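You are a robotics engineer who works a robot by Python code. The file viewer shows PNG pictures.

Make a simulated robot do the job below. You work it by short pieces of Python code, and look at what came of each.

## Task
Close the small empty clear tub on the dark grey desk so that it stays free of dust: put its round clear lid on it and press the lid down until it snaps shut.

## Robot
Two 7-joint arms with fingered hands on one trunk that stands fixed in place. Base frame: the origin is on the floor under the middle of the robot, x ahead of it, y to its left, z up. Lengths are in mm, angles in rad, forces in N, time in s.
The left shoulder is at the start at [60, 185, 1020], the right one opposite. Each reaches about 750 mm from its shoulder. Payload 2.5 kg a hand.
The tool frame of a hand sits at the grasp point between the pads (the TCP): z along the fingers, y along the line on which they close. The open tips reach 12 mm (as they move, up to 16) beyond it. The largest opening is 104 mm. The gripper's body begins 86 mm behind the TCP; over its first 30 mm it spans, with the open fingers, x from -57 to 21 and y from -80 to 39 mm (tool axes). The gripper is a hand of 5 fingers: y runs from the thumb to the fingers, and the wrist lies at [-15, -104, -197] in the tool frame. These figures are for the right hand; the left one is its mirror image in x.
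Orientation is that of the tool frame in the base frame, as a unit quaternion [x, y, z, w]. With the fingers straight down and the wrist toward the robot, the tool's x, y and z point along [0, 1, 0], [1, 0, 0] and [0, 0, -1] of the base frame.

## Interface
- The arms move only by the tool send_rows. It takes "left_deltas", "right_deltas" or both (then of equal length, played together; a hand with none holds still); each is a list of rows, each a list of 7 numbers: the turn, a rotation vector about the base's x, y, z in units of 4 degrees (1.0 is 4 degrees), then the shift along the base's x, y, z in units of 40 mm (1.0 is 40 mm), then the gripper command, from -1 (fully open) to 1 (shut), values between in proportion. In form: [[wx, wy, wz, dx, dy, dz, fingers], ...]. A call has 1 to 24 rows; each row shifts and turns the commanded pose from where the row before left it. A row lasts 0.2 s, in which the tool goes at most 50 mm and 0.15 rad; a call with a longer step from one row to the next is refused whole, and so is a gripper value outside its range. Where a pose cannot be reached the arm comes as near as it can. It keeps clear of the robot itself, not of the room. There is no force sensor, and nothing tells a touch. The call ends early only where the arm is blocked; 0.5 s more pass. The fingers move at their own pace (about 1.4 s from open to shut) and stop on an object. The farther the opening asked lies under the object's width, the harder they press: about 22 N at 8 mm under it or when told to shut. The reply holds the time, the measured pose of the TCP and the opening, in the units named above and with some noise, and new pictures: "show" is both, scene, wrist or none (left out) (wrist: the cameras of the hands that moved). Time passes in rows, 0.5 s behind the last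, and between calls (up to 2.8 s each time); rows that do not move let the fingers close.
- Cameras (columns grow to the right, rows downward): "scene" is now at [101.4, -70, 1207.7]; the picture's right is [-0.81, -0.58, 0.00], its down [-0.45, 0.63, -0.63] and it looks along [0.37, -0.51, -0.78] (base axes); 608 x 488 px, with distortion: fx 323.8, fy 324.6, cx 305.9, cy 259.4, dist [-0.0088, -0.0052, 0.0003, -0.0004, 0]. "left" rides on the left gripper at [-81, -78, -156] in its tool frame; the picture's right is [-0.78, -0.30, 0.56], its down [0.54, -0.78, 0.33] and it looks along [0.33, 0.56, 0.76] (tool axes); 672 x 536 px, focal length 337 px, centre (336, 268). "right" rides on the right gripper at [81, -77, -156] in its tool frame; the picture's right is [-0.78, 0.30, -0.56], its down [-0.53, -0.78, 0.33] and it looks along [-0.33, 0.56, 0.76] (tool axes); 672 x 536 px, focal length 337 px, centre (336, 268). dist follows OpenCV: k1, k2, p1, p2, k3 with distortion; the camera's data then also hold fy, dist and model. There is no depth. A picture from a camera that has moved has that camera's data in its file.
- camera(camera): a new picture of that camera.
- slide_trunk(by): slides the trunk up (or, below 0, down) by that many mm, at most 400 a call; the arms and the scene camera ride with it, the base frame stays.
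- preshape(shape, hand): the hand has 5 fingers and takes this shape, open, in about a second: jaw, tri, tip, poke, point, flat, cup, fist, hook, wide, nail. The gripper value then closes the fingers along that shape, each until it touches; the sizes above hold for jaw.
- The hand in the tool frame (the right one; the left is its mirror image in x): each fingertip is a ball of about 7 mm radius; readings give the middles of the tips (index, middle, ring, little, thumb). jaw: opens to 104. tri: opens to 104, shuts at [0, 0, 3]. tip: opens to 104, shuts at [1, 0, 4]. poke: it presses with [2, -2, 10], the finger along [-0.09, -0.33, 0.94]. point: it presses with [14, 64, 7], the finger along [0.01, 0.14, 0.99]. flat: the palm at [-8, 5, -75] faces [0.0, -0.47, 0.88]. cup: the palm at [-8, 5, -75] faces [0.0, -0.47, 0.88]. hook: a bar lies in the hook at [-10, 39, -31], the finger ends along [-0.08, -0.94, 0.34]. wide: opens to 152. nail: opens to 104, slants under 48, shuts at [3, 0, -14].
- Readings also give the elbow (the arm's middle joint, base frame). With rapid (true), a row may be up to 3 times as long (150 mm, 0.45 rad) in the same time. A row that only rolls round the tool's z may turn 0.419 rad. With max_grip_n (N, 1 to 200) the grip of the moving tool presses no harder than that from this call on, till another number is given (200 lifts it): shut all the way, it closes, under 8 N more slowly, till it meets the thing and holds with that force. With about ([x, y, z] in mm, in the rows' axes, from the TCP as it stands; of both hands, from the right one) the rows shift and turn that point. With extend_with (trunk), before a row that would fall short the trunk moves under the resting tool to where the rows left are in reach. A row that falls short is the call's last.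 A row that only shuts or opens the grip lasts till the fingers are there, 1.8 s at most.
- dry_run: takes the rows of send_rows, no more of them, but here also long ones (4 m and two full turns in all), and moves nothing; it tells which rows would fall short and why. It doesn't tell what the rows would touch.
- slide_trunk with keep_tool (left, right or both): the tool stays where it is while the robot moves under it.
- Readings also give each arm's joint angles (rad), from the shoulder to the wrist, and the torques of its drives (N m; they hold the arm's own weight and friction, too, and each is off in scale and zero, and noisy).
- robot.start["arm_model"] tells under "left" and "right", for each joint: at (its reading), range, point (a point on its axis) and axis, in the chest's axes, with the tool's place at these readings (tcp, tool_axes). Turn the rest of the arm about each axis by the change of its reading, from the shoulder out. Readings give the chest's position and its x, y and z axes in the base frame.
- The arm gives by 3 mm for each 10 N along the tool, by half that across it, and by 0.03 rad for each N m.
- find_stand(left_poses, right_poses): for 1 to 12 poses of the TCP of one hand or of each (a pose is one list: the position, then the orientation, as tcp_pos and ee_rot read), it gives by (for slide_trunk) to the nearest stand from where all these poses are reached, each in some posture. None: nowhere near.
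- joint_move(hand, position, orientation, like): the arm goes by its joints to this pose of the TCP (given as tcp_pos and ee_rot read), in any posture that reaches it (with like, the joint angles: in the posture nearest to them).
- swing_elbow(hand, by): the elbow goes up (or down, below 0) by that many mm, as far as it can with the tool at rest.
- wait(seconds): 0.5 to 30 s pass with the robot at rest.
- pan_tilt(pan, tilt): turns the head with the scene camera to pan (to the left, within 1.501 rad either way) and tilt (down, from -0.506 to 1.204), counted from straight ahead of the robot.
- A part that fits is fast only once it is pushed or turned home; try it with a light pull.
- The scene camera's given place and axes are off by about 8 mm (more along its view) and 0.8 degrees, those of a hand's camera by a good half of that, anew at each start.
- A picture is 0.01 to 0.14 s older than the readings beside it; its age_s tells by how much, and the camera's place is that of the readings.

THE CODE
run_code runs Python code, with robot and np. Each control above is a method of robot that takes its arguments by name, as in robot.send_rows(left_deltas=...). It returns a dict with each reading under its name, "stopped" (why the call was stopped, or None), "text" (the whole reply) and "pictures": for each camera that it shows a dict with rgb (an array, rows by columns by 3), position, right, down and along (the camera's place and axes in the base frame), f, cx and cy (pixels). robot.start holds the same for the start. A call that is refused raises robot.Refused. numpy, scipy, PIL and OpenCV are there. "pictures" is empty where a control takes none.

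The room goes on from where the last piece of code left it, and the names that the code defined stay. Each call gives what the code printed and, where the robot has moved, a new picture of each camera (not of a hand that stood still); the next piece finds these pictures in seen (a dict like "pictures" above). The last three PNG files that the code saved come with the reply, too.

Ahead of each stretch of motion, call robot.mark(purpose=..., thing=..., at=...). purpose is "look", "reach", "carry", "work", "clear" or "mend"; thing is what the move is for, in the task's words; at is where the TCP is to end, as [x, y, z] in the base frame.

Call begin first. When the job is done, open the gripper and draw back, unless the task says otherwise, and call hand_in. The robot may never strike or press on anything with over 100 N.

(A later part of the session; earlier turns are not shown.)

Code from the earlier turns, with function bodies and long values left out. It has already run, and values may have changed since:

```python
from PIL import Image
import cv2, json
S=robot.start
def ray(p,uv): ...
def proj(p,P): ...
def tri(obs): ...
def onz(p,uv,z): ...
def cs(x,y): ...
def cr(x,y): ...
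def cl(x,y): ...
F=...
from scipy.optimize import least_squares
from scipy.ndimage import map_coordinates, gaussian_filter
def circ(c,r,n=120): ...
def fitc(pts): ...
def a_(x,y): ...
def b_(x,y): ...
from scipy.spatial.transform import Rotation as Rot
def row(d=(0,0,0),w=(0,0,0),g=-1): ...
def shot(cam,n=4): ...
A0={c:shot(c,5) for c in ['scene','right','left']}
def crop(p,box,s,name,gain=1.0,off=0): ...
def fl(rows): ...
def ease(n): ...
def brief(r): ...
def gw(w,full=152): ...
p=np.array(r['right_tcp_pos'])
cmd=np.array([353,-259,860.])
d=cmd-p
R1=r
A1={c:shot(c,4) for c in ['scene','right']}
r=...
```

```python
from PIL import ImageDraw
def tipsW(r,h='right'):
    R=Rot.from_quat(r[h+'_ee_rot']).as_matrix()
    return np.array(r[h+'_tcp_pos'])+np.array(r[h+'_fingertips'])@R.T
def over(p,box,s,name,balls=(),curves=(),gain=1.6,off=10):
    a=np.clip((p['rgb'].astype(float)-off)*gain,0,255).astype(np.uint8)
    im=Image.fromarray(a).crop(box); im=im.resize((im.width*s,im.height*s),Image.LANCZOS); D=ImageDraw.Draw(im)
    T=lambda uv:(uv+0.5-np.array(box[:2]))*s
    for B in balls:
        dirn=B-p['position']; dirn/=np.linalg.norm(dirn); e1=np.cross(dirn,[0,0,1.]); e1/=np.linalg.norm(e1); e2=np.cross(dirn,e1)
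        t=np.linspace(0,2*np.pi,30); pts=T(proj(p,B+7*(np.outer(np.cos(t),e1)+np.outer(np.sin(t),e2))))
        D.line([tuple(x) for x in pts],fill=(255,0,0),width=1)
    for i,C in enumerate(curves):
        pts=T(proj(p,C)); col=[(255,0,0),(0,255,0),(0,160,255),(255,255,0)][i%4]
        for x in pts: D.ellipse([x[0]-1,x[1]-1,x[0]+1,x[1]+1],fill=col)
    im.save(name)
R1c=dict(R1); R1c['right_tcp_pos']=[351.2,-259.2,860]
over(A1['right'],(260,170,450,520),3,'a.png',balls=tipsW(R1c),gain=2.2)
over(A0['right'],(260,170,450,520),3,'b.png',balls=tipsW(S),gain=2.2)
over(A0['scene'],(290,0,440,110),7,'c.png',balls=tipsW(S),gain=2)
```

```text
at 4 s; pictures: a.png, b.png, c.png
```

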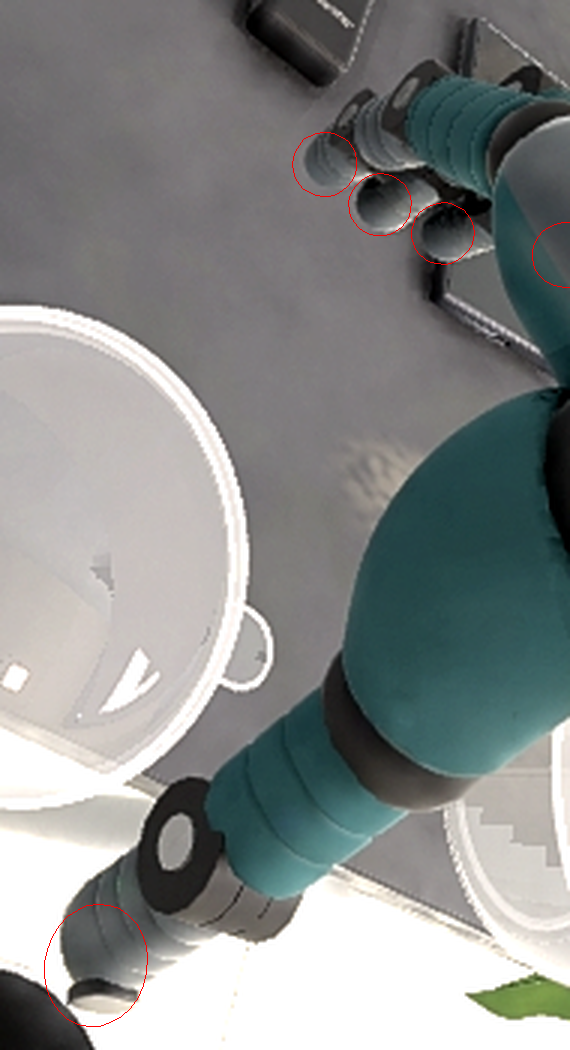

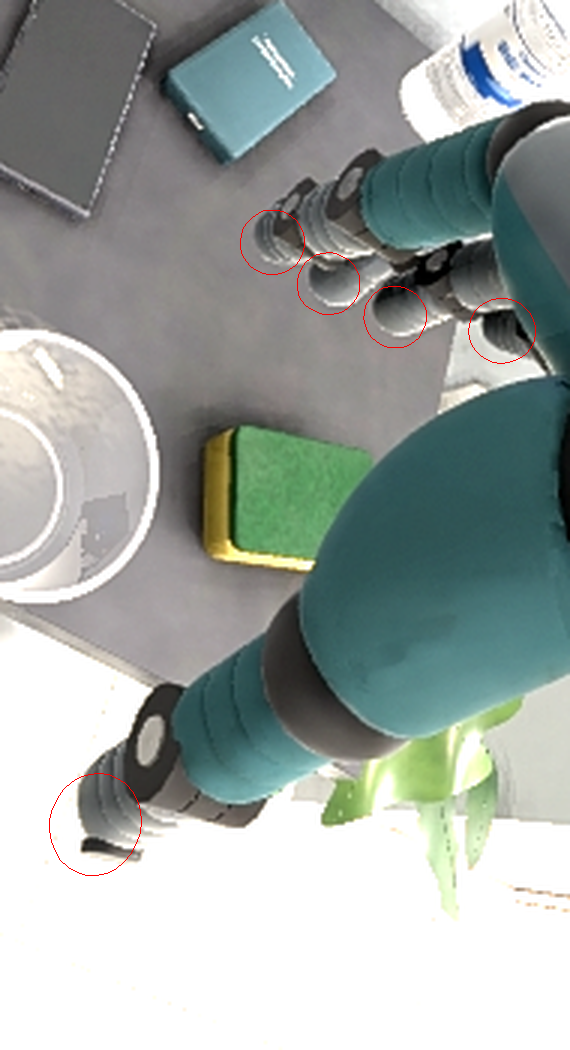

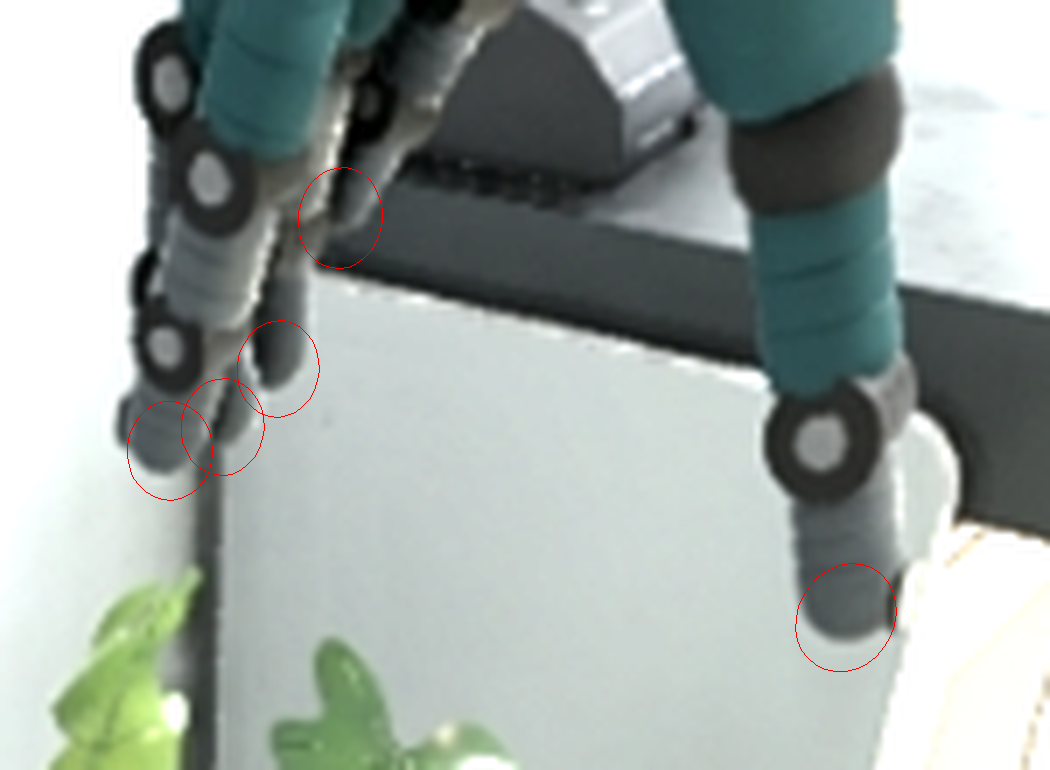

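```python
def adj(p,x,y=None):
    # x: mount offset (camera axes): t(3), rotvec(3); y: per view offset in base
    q=dict(p); B=np.stack([p['right'],p['down'],p['along']],1)
    U,_,Vt=np.linalg.svd(B); B=U@Vt
    pos=np.array(p['position'])+B@x[:3]; B=B@Rot.from_rotvec(x[3:6]).as_matrix()
    if y is not None:
        pos=pos+y[:3]; B=Rot.from_rotvec(y[3:6]).as_matrix()@B
    q['position']=pos; q['right'],q['down'],q['along']=B[:,0],B[:,1],B[:,2]; return q
def gray(p): return p['rgb'].astype(float).mean(2)
def edgepts(p,c,r,n=72,w=4,sign=-1,minc=12):
    # outer edges of a bright ring: strongest bright->dark step going outward
    g=gaussian_filter(gray(p),0.6); C=proj(p,circ(c,r,n)); C2=proj(p,circ(c,r+1,n)); out=[]
    T=np.roll(C,-1,0)-np.roll(C,1,0); N=np.stack([T[:,1],-T[:,0]],1); N/=np.linalg.norm(N,axis=1)[:,None]
    N*=np.sign(((C2-C)*N).sum(1))[:,None]
    s=np.arange(-w,w+.01,0.1)
    for a,nn in zip(C,N):
        pts=a+np.outer(s,nn); v=map_coordinates(g,[pts[:,1],pts[:,0]],order=3,mode='nearest'); dv=np.gradient(v,s)*sign
        pk=[i for i in range(2,len(s)-2) if dv[i]>=dv[i-1] and dv[i]>dv[i+1] and dv[i]>max(minc,0.5*dv.max())]
        if pk: out.append(pts[pk[-1]])
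    return np.array(out)
views={'s0':(A0['scene'],'s'),'r0':(A0['right'],'r'),'l0':(A0['left'],'l'),'r1':(A1['right'],'r')}
OB={k:{n:uv for n,uv in zip(['s0','r0','l0'],v) if uv is not None} for k,v in F.items()}
for k,uv in {'cardTR':cr(887,648),'cardBR':cr(654,877),'cardTL':cr(315,177),'t1a':cr(772,114),'t1b':cr(1182,464),'t2a':cr(708,198),'t2b':cr(1159,540),'blue':cr(1099,91),'red':(330+123/2-.5,60+104/2-.5),'grey':(330+112/2-.5,60+134/2-.5)}.items(): OB[k]['r1']=uv
ondesk={'cardTR':0.3,'cardBR':0.3,'cardTL':0.3,'cardBL':0.3,'t1a':0.7,'t1b':0.7,'t2a':0.7,'t2b':0.7}
E={('lid','s0'):edgepts(A0['scene'],[346.5,-262,780],62.5),('lid','r0'):edgepts(A0['right'],[352.3,-259.2,780],61.2),
('tub','s0'):edgepts(A0['scene'],[354.6,-454.3,830],59.4,w=2.5,minc=8),('tub','r0'):edgepts(A0['right'],[355.8,-448,830],57.6,w=2.5,minc=8)}
def c_(x,y): return (175+x/6-.5,260+y/6-.5)
print(fitc([onz(A1['right'],c_(*q),780) for q in [(540,70),(830,180),(1005,550),(880,900),(540,1077),(200,900),(72,570),(200,245)]]))
cc,rr,_=fitc([onz(A1['right'],c_(*q),780) for q in [(540,70),(830,180),(1005,550),(880,900),(540,1077),(200,900),(72,570),(200,245)]])
E[('lid','r1')]=edgepts(A1['right'],[*cc,780],rr,w=3)
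def showpts(p,box,s,name,pts):
    im=Image.fromarray(np.clip(p['rgb']*1.5,0,255).astype(np.uint8)).crop(box); im=im.resize((im.width*s,im.height*s),Image.LANCZOS); D=ImageDraw.Draw(im)
    for x in (np.array(pts)+.5-np.array(box[:2]))*s: D.ellipse([x[0]-1.5,x[1]-1.5,x[0]+1.5,x[1]+1.5],fill=(255,0,0))
    im.save(name)
showpts(A0['scene'],(200,160,360,330),6,'a.png',np.r_[E[('lid','s0')],E[('tub','s0')]])
showpts(A0['right'],(40,200,330,385),4,'b.png',np.r_[E[('lid','r0')],E[('tub','r0')]])
showpts(A1['right'],(175,260,365,450),4,'c.png',E[('lid','r1')])
```

```text
(array([ 353.7, -258.4]), np.float64(60.0), 0.74)
at 4 s; pictures: a.png, b.png, c.png
```

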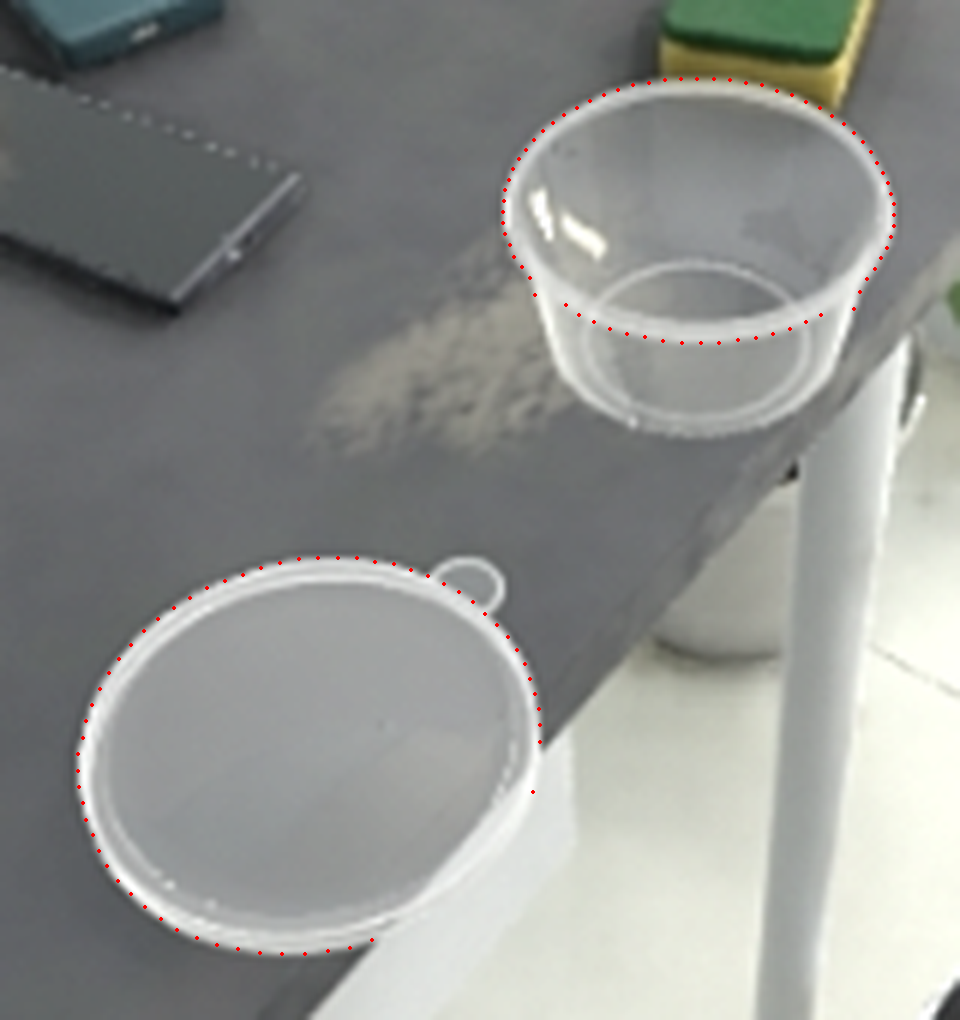

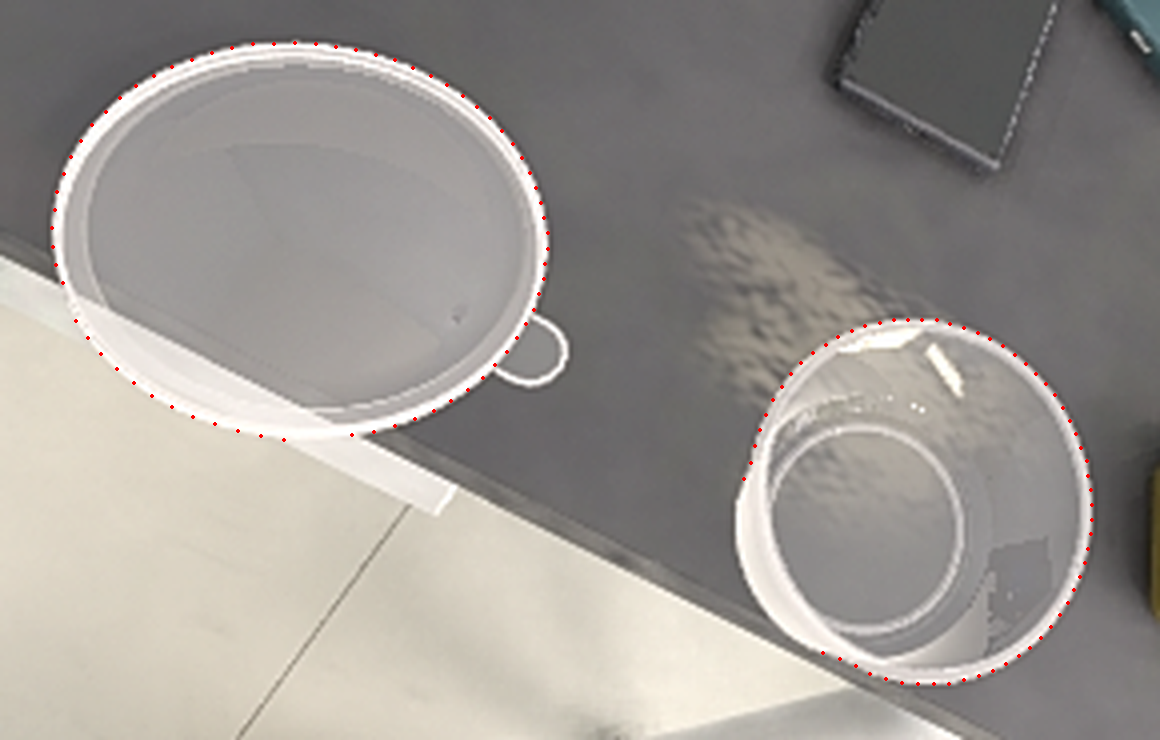

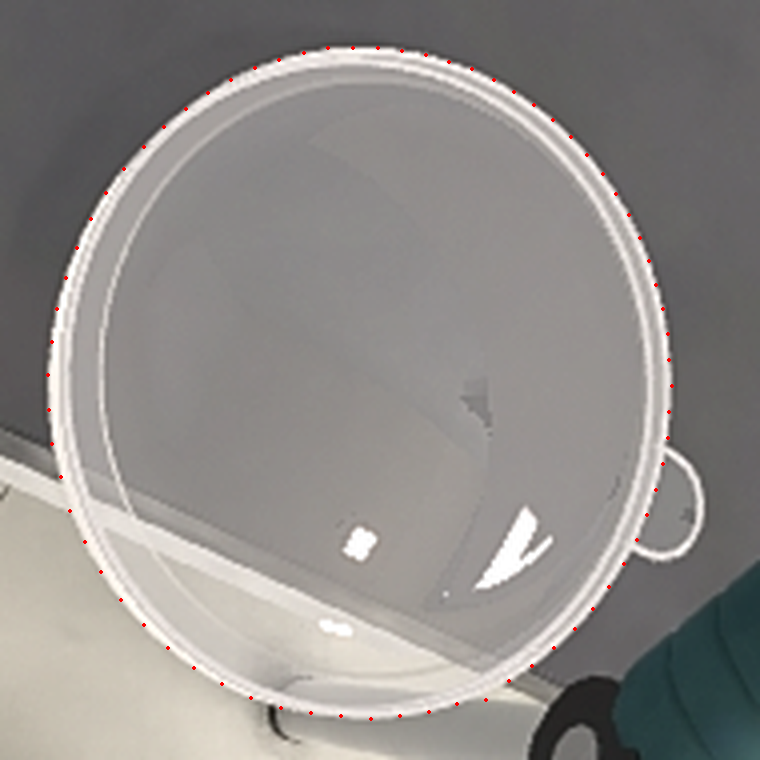

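```python
def rays(p,uv):
    uv=np.atleast_2d(np.array(uv,float))
    if 'dist' in p:
        K=np.array([[p['f'],0,p['cx']],[0,p['fy'],p['cy']],[0,0,1]]); xy=cv2.undistortPoints(uv[:,None,:].copy(),K,np.array(p['dist'],float))[:,0]
    else: xy=(uv-[p['cx'],p['cy']])/p['f']
    return xy[:,:1]*p['right']+xy[:,1:]*p['down']+p['along']
def cylres(p,uv,c,r,z0,z1):
    # silhouette distance (mm) of rays to an upright cylinder
    d=rays(p,uv); o=p['position']; out=[]
    for z in np.linspace(z0,z1,3):
        X=o+d*((z-o[2])/d[:,2])[:,None]; out.append(np.linalg.norm(X[:,:2]-c,axis=1)-r)
    return np.min(out,0)
# fingertip observations in the right camera (visual ball centres)
def t_(x,y): return (260+x/3-.5,170+y/3-.5)
tipobs=[('r1',tipsW(R1c)[0],t_(328,161)),('r1',tipsW(R1c)[1],t_(382,203)),('r1',tipsW(R1c)[2],t_(447,235)),('r1',tipsW(R1c)[4],t_(104,945)),
 ('r0',tipsW(S)[0],t_(279,239)),('r0',tipsW(S)[1],t_(333,281)),('r0',tipsW(S)[2],t_(399,311))]
keys=list(OB); vk=list(views)
def unpack(x):
    m={'s':x[0:6],'r':x[6:12],'l':x[12:18]}; i=18; V={}; ys={}
    for k in vk: ys[k]=x[i:i+6]; V[k]=adj(views[k][0],m[views[k][1]],ys[k]); i+=6
    g=x[i:i+10]; i+=10
    return m,ys,V,g,x[i:].reshape(-1,3)
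def res(x,usetips=True):
    m,ys,V,g,Pn=unpack(x); zd,lx,ly,lr,lh,tx,ty,tr,tz,th=g; o=[]
    o+=list(m['s']/np.r_[5,5,8,[0.009]*3]); o+=list(m['r']/np.r_[[3]*3,[0.005]*3]); o+=list(m['l']/np.r_[[3]*3,[0.005]*3])
    for k in vk: o+=list(ys[k]/np.r_[[0.5]*3,[0.0015]*3])
    for k,X in zip(keys,Pn):
        for v,uv in OB[k].items(): o+=list((proj(V[v],X)[0]-uv)/(0.4 if 'card' in k else 0.6))
        if k in ondesk: o.append((X[2]-zd-ondesk[k])/0.4)
    for (ob,v),pts in E.items():
        if ob=='lid': o+=list(cylres(V[v],pts,[lx,ly],lr,zd,zd+lh)/0.8)
        else: o+=list(cylres(V[v],pts,[tx,ty],tr,tz-th,tz)/0.8)
    if usetips:
        for v,X,uv in tipobs: o+=list((proj(V[v],X)[0]-uv)/2.5)
    return np.array(o)
x0=np.r_[np.zeros(18+6*len(vk)),[772,353,-259,60,7,353,-447,57,832,3],np.concatenate([tri([(views[v][0],uv) for v,uv in OB[k].items()])[0] for k in keys])]
for ut in [False,True]:
    sol=least_squares(res,x0,loss='soft_l1',x_scale='jac',args=(ut,))
    m,ys,V,g,Pn=unpack(sol.x); cov=np.linalg.inv(sol.jac.T@sol.jac); i0=18+6*len(vk)
    print('cost',sol.cost,len(sol.fun)); print('zd,lx,ly,lr,lh,tx,ty,tr,tz,th',g.round(1)); print(np.sqrt(np.diag(cov))[i0:i0+10].round(1))
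    for k in m: print(k,m[k][:3].round(1),np.degrees(m[k][3:]).round(2))
```

```text
cost 32.477656116186175 465
zd,lx,ly,lr,lh,tx,ty,tr,tz,th [ 765.3  352.7 -261.1   61.5    7.6  355.6 -451.4   58.1  823.7    2.8]
[2.9 2.6 2.7 0.2 0.7 2.8 2.8 0.3 3.1 0.7]
s [-3.7 -1.2  5.3] [-0.62 -0.02  0.85]
r [-3.1  0.8  0.3] [-0.32  0.35 -0.15]
l [-0.  -1.2 -2.6] [0.01 0.01 0.13]
cost 33.870458596290575 479
zd,lx,ly,lr,lh,tx,ty,tr,tz,th [ 767.6  352.9 -260.9   61.5    7.6  355.9 -450.8   58.   826.1    2.9]
[1.7 1.  1.  0.2 0.7 1.2 1.2 0.3 1.8 0.7]
s [-4.  -2.2  4.2] [-0.58 -0.04  0.83]
r [-2.4 -0.1 -1. ] [-0.29  0.38 -0.17]
l [-0.8 -1.5 -3.9] [ 0.03 -0.02  0.09]
at 4 s; pictures: none, as the robot has not moved
```

```python
d=np.array([2,0.7,-82.]); w=np.radians([0,-2,0])
rows=fl([row(d*e,w*e,g=gw(135)) for e in ease(7)])
print(robot.dry_run(right_deltas=rows)['text'])
robot.mark(purpose='reach',thing='round clear lid',at=[353,-258.5,771])
r=robot.send_rows(right_deltas=rows); brief(r); R2=r
A2={c:shot(c,4) for c in ['scene','right']}
print(A2['right']['position']); print(tipsW(r).round(1))
pr=adj(A2['right'],m['r'])
over(pr,(180,170,470,536),3,'a.png',balls=tipsW(r),curves=[circ([g[1],g[2],g[0]],g[3]),circ([g[1],g[2],g[0]+g[4]],g[3])])
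ps=adj(A2['scene'],m['s'])
over(ps,(190,220,330,340),7,'b.png',balls=tipsW(r),curves=[circ([g[1],g[2],g[0]],g[3]),circ([g[1],g[2],g[0]+g[4]],g[3])])
```

```text
every row is in reach
right fingertips at the last pose, as now bent (base frame): [[429.0, -252.0, 789.0], [430.0, -269.0, 788.0], [431.0, -286.0, 792.0], [425.0, -302.0, 813.0], [277.0, -258.0, 784.0]]
time 5.6
stopped None
right_tcp_pos [354.1, -256.9, 777.3]
right_ee_rot [0.707, 0.707, 0.01, 0.01]
right_gripper_width 133.9
right_fingertips [[6.3, 72.9, -7.2], [-11.5, 75.2, -5.5], [-27.8, 74.3, -9.6], [-43.6, 70.9, -31.2], [-0.3, -74.2, -6.5]]
right_joint angles [0.747, 1.613, -1.014, 2.492, 0.756, -1.021, 1.14]
right_joint torques [3.95, 4.6, 3.83, 1.32, -0.68, 0.28, 0.06]
right_elbow [72.8, -453.7, 1023.4]
chest position [3.1, -1.6, 1020.2]
[ 272.4 -176.4  930.5]
[[ 426.8 -250.6  786.6]
 [ 429.1 -268.4  784.9]
 [ 428.1 -284.7  789. ]
 [ 424.1 -300.5  810.5]
 [ 279.7 -257.2  781.7]]
at 6 s; pictures: scene, right, a.png, b.png
```

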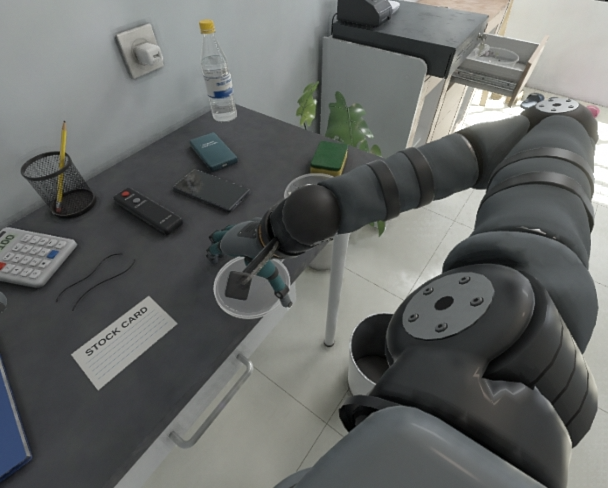

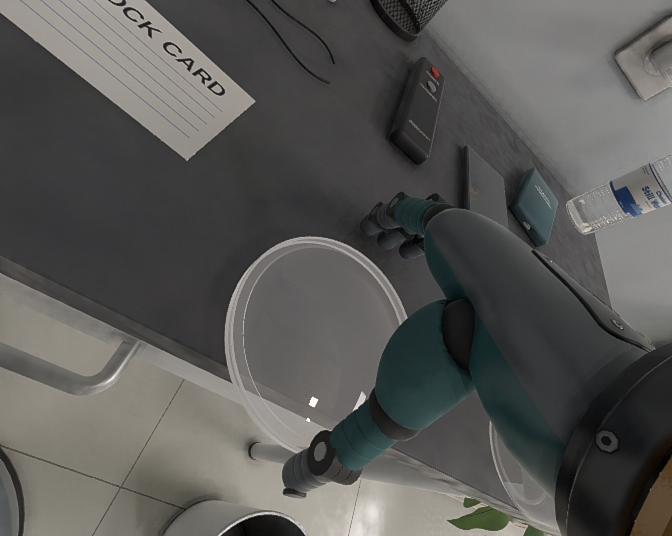

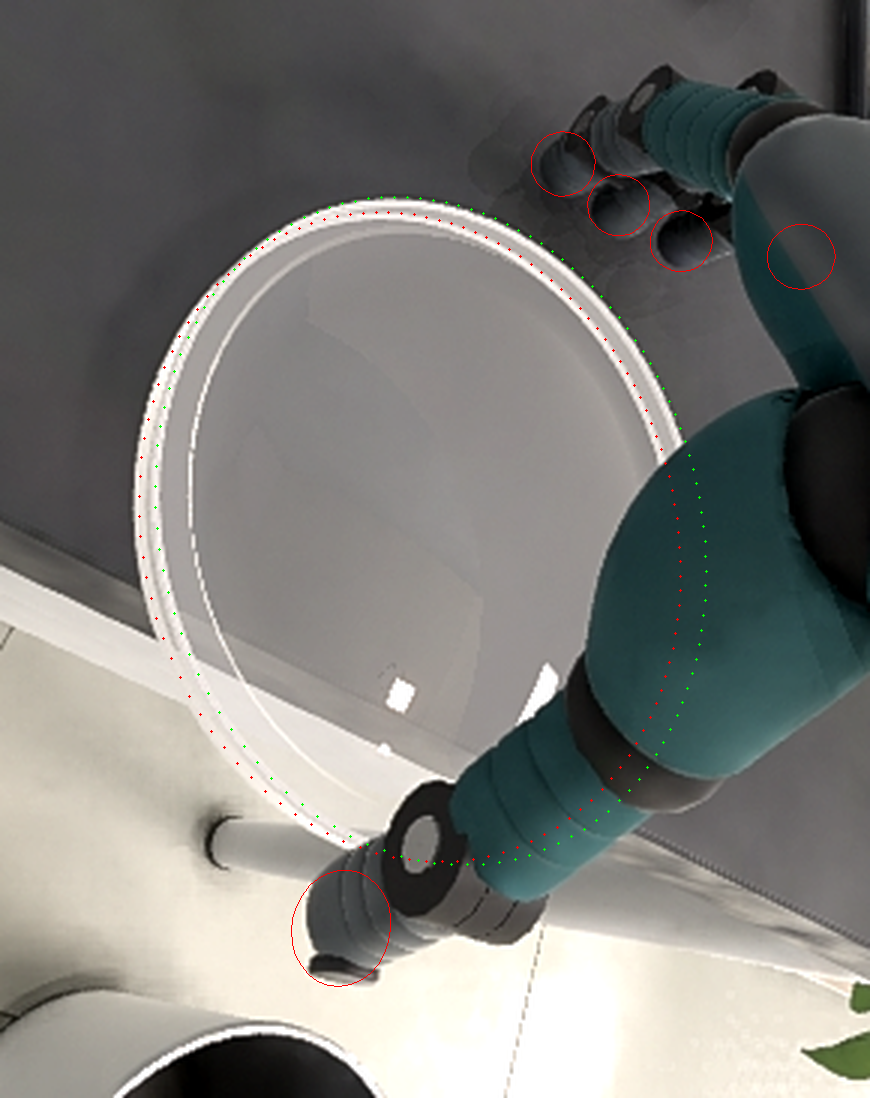

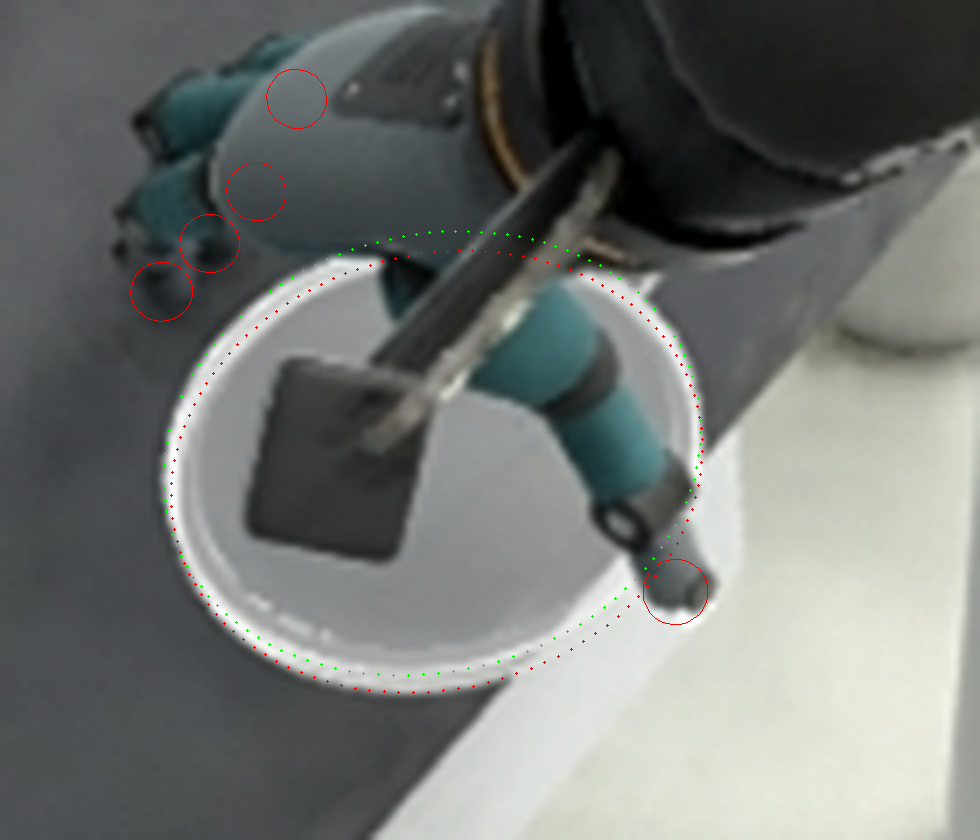

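```python
crop(A2['right'],(100,0,360,200),5,'a.png',1.5,20)
crop(A2['right'],(350,30,480,280),5,'b.png',2.0,10)
pts=edgepts(pr,[g[1],g[2],g[0]+4],g[3]+1.5,w=5,n=90)
keep=[q for q in pts if (q[1]<315 or q[0]<300) and not (q[0]>300 and q[1]>400)]
E[('lid','r2')]=np.array(keep)
showpts(A2['right'],(210,220,430,470),4,'c.png',E[('lid','r2')])
```

```text
at 6 s; pictures: a.png, b.png, c.png
```

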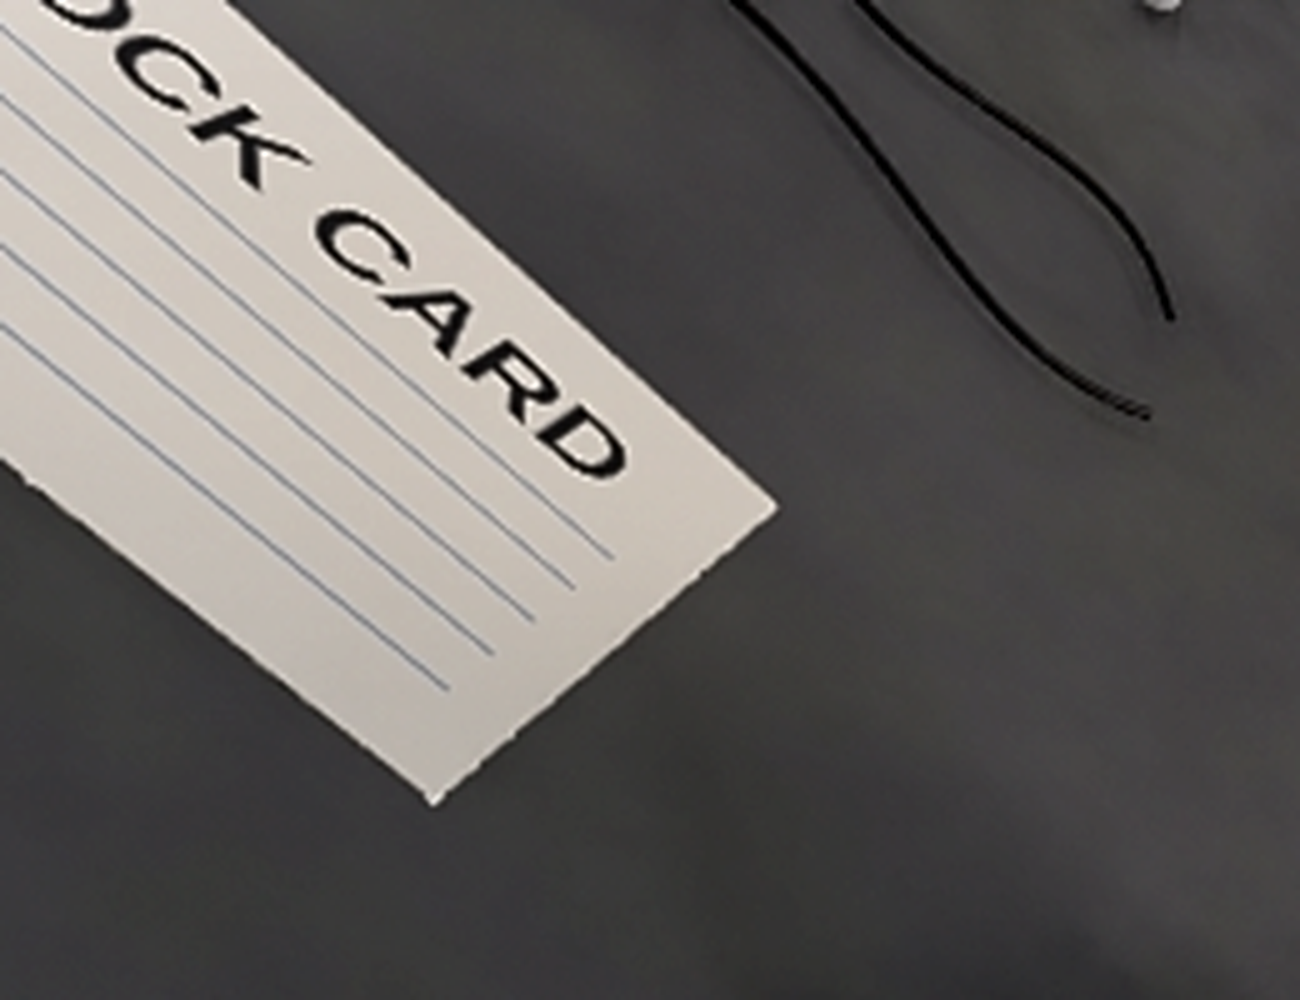

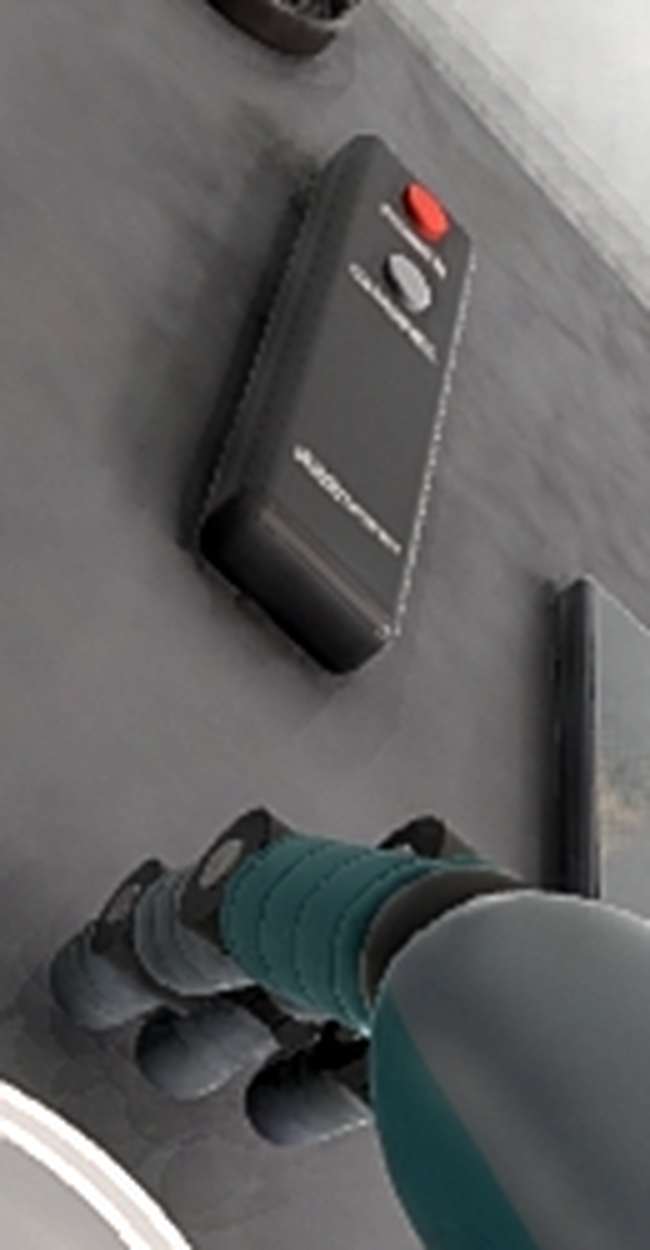

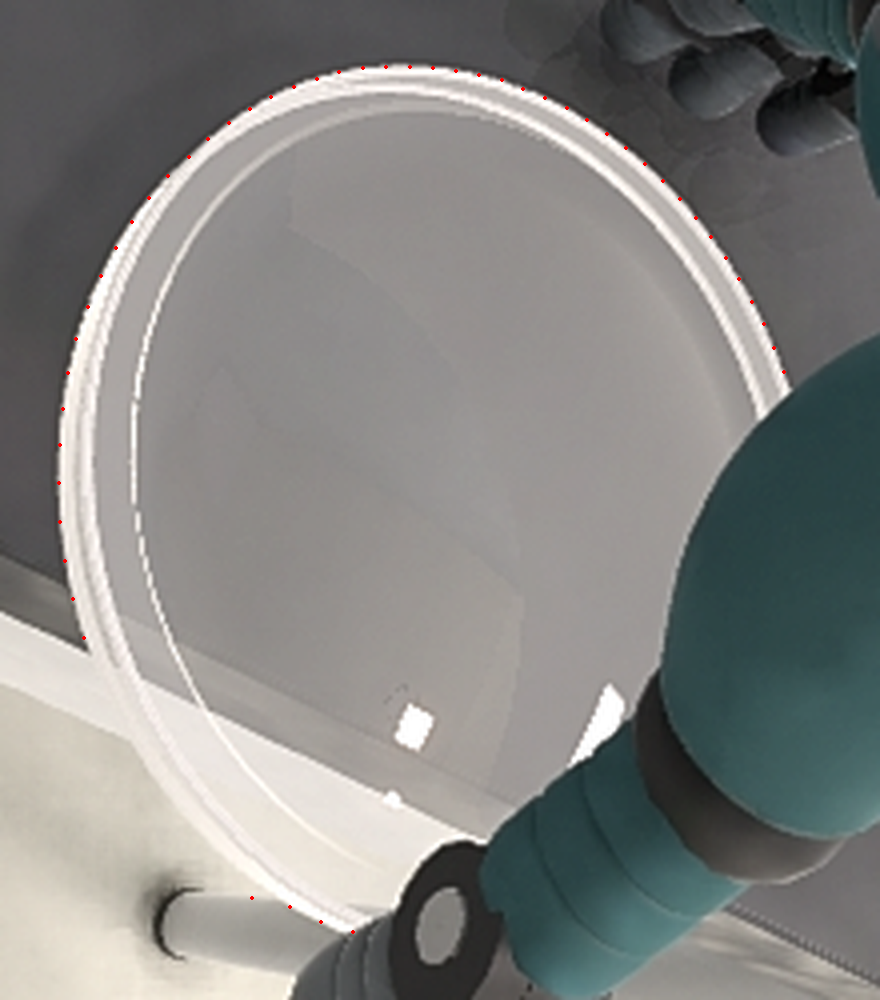

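```python
views['r2']=(A2['right'],'r')
def u_(x,y): return (100+x/5-.5,y/5-.5)
def v_(x,y): return (350+x/5-.5,30+y/5-.5)
for k,uv in {'cardTR':u_(780,508),'cardBR':u_(434,808),'t1b':u_(1172,320),'t2b':u_(1151,417),'red':v_(427,210),'grey':v_(410,281)}.items(): OB[k]['r2']=uv
tipobs+=[('r2',tipsW(R2)[0],v_(98,980)),('r2',tipsW(R2)[1],v_(183,1053)),('r2',tipsW(R2)[2],v_(292,1098)),('r2',tipsW(R2)[4],(180+350/3-.5,170+915/3-.5))]
vk=list(views)
x0=np.r_[m['s'],m['r'],m['l'],np.zeros(6*len(vk)),g,Pn.ravel()]
for ut in [False,True]:
    sol=least_squares(res,x0,loss='soft_l1',x_scale='jac',args=(ut,))
    m,ys,V,g,Pn=unpack(sol.x); cov=np.linalg.inv(sol.jac.T@sol.jac); i0=18+6*len(vk)
    print('cost',sol.cost,len(sol.fun)); print('zd,lx,ly,lr,lh,tx,ty,tr,tz,th',g.round(1)); print(np.sqrt(np.diag(cov))[i0:i0+10].round(1))
    for k in m: print(k,m[k][:3].round(1),np.degrees(m[k][3:]).round(2))
    for k in ys: print(k,ys[k][:3].round(1),np.degrees(ys[k][3:]).round(2))
for A,R in [(A0,S),(A1,R1),(A2,R2)]:
    Rm=Rot.from_quat(R['right_ee_rot']).as_matrix()
    print(Rm.T@(A['right']['position']-np.array(R['right_tcp_pos'])))
```

```text
cost 35.76689807992967 534
zd,lx,ly,lr,lh,tx,ty,tr,tz,th [ 765.2  352.3 -260.9   61.5    7.7  355.4 -451.1   58.1  823.7    2.8]
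[2.8 2.4 2.6 0.2 0.6 2.7 2.7 0.2 2.9 0.7]
s [-3.5 -1.3  5.2] [-0.66 -0.03  0.8 ]
r [-2.8  0.7  0.5] [-0.31  0.27 -0.16]
l [-0.  -0.9 -2.6] [-0.03  0.01  0.14]
s0 [ 0.  0. -0.] [ 0.01 -0.   -0.01]
r0 [ 0.3 -0.1 -0.1] [-0.05 -0.02 -0.04]
l0 [-0. -0.  0.] [ 0.01  0.01 -0.01]
r1 [-0.9  0.4  0. ] [-0.    0.07  0.06]
r2 [ 0.2 -0.1 -0. ] [ 0.02 -0.02 -0.02]
cost 39.87171480155624 556
zd,lx,ly,lr,lh,tx,ty,tr,tz,th [ 767.6  352.  -259.8   61.5    7.7  355.1 -450.    58.1  826.     2.8]
[1.4 0.9 0.9 0.2 0.6 1.2 1.  0.2 1.6 0.7]
s [-3.8 -2.1  2.8] [-0.66 -0.04  0.79]
r [-2.3 -0.4 -1.8] [-0.31  0.25 -0.16]
l [-1.5 -0.8 -4.3] [-0.02 -0.05  0.14]
s0 [0. 0. 0.] [ 0.01 -0.   -0.01]
r0 [ 0.3 -0.1 -0.1] [-0.05 -0.03 -0.04]
l0 [-0.  -0.   0.1] [ 0.01  0.   -0.01]
r1 [-0.9  0.3  0.1] [-0.    0.08  0.07]
r2 [ 0.2 -0.1  0. ] [ 0.02 -0.02 -0.02]
[  80.63784608  -76.33784608 -154.55717724]
[  80.33700143  -75.63700143 -154.26000848]
[  80.5         -77.33437871 -155.44942544]
at 6 s; pictures: none, as the robot has not moved
```

```python
robot.mark(purpose='reach',thing='round clear lid',at=[352.3,-257.5,768])
rows=fl([row([-1.0,-0.2,-5],g=gw(135)),row([-0.6,-0.1,-3],g=gw(135)),row([0,0,-1.5],g=gw(135)),row(g=gw(117)),row(g=gw(117))])
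r=robot.send_rows(right_deltas=rows); brief(r); R3=r
A3={c:shot(c,4) for c in ['scene','right']}
print(tipsW(r).round(1))
lidC=lambda: [circ([g[1],g[2],g[0]],g[3]),circ([g[1],g[2],g[0]+g[4]],g[3])]
over(adj(A3['right'],m['r']),(200,170,470,520),3,'a.png',balls=tipsW(r),curves=lidC())
over(adj(A3['scene'],m['s']),(190,220,330,340),7,'b.png',balls=tipsW(r),curves=lidC())
crop(A3['right'],(330,180,450,300),8,'c.png',2.0,10)
```

```text
time 7.9
stopped None
right_tcp_pos [354.5, -256.6, 771.3]
right_ee_rot [0.706, 0.708, 0.017, 0.017]
right_gripper_width 119.7
right_fingertips [[6.6, 67.4, -1.8], [-11.0, 68.2, -1.5], [-28.1, 63.3, -1.8], [-43.0, 58.5, -20.2], [-0.1, -64.1, -1.4]]
right_joint angles [0.723, 1.621, -1.037, 2.498, 0.684, -0.988, 1.176]
right_joint torques [1.69, 5.08, 1.48, 1.3, 0.23, -0.03, 0.02]
right_elbow [72.2, -456.5, 1025.6]
chest position [3.0, -1.4, 1020.3]
[[ 421.7 -249.8  776.3]
 [ 422.6 -267.4  776.1]
 [ 417.7 -284.5  776.1]
 [ 412.1 -299.4  794.3]
 [ 290.4 -256.9  769.6]]
at 8 s; pictures: scene, right, a.png, b.png, c.png
```

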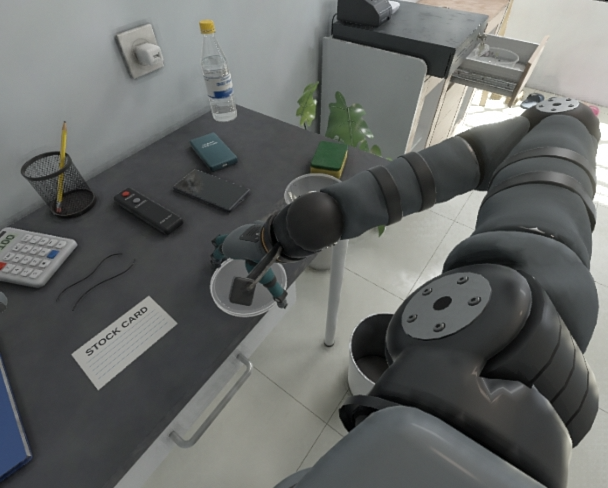

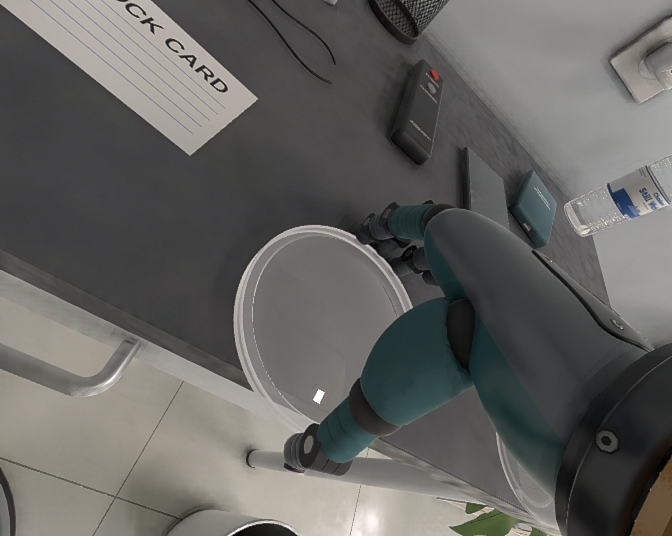

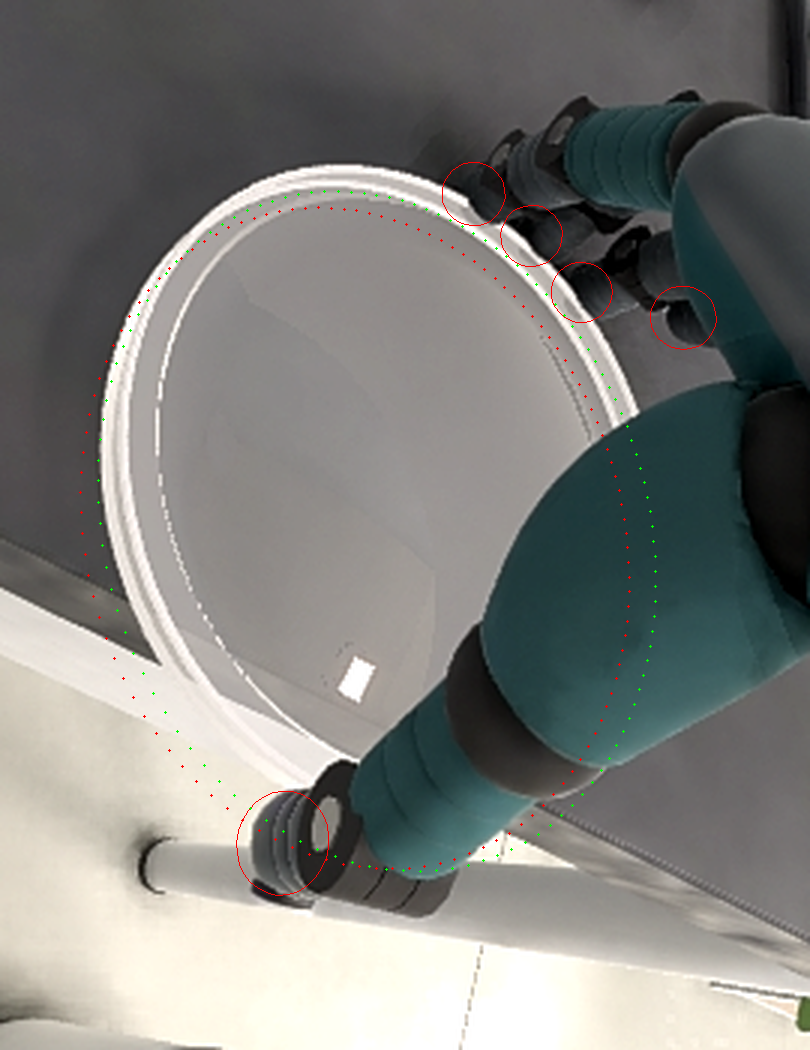

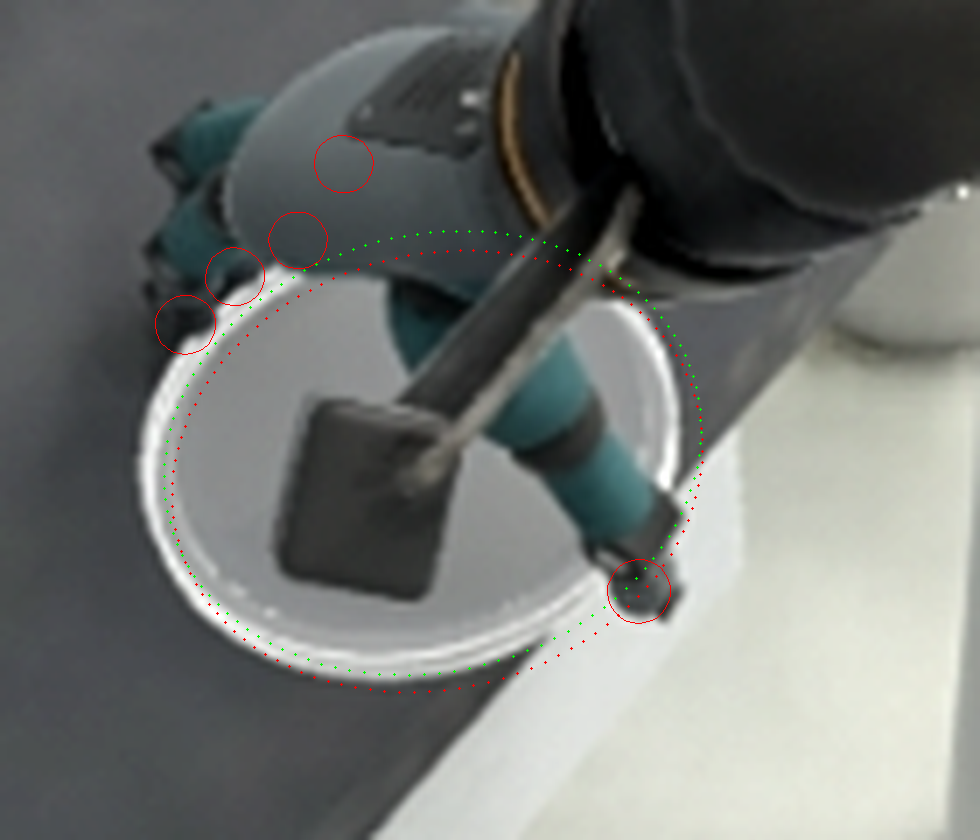

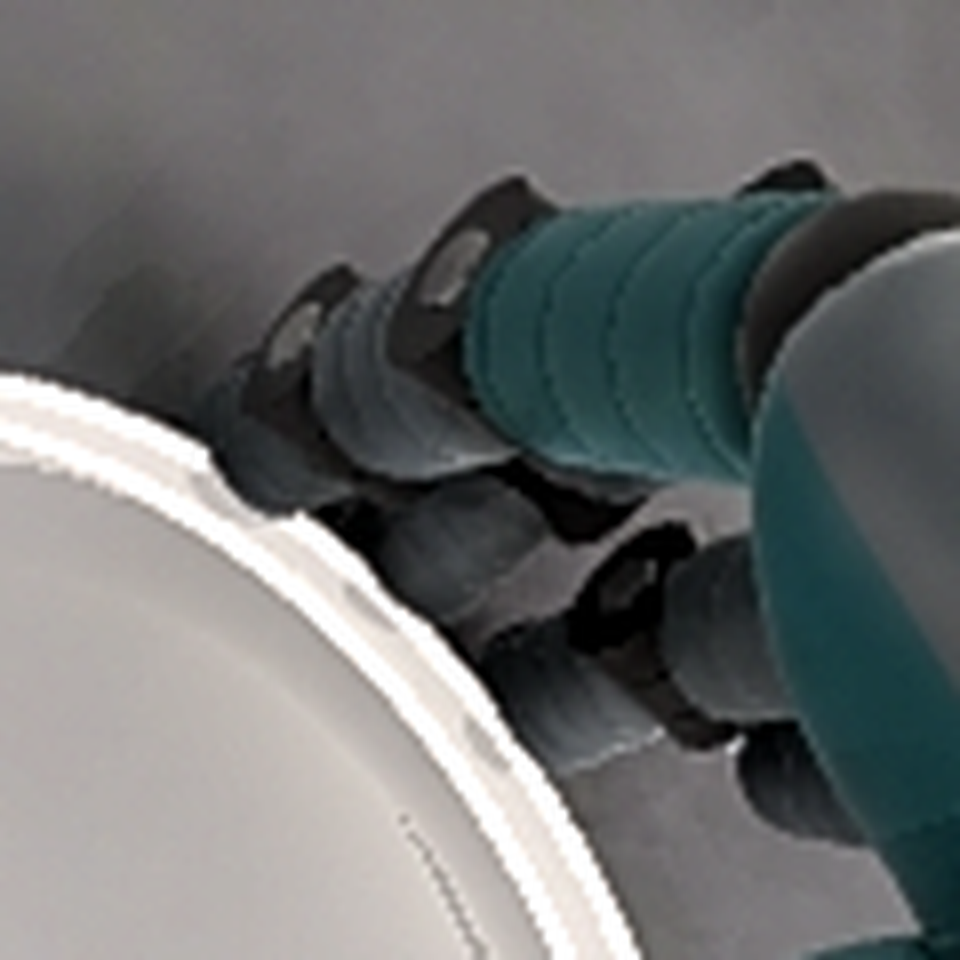

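```python
def lidcurve(x,h,r=61.5,n=120):
    Rm=Rot.from_rotvec([x[3],x[4],0]).as_matrix()
    return np.array(x[:3])+circ([0,0,h],r,n)@Rm.T
def lidres(p,uv,x,r=61.5,h=7.7):
    Rm=Rot.from_rotvec([x[3],x[4],0]).as_matrix()
    d=rays(p,uv)@Rm; o=(p['position']-x[:3])@Rm; out=[]
    for z in (0,h/2,h):
        X=o+d*((z-o[2])/d[:,2])[:,None]; out.append(np.linalg.norm(X[:,:2],axis=1)-r)
    return np.min(out,0)
pr=adj(A3['right'],m['r']); ps=adj(A3['scene'],m['s'])
e_r=edgepts(pr,[358,-259.5,772],63,w=6,n=120)
e_r=np.array([q for q in e_r if (q[0]<352 and q[1]<385) or (q[0]>398 and 280<q[1]<305) or (q[0]<298 and 408<q[1]<432)])
e_s=edgepts(ps,[358,-259.5,772],63,w=3,n=120)
e_s=np.array([q for q in e_s if (q[1]>272 and q[0]<264) or (q[0]>280 and 266<q[1]<286)])
f=lambda x: np.r_[lidres(pr,e_r,x)/0.3,lidres(ps,e_s,x)/0.7]
s=least_squares(f,[358,-259.5,768,0,0],loss='soft_l1',x_scale='jac'); xl=s.x
print(xl[:3].round(1),np.degrees(xl[3:]).round(1),s.cost,len(s.fun))
over(pr,(200,170,470,520),3,'a.png',curves=[lidcurve(xl,0),lidcurve(xl,7.7)],gain=1.2)
showpts(pr,(210,200,430,470),4,'b.png',e_r)
showpts(ps,(190,220,330,340),6,'c.png',e_s)
```

```text
[ 359.5 -259.5  767.7] [-0.7 -0.4] 23.64854648711926 109
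at 8 s; pictures: a.png, b.png, c.png
```

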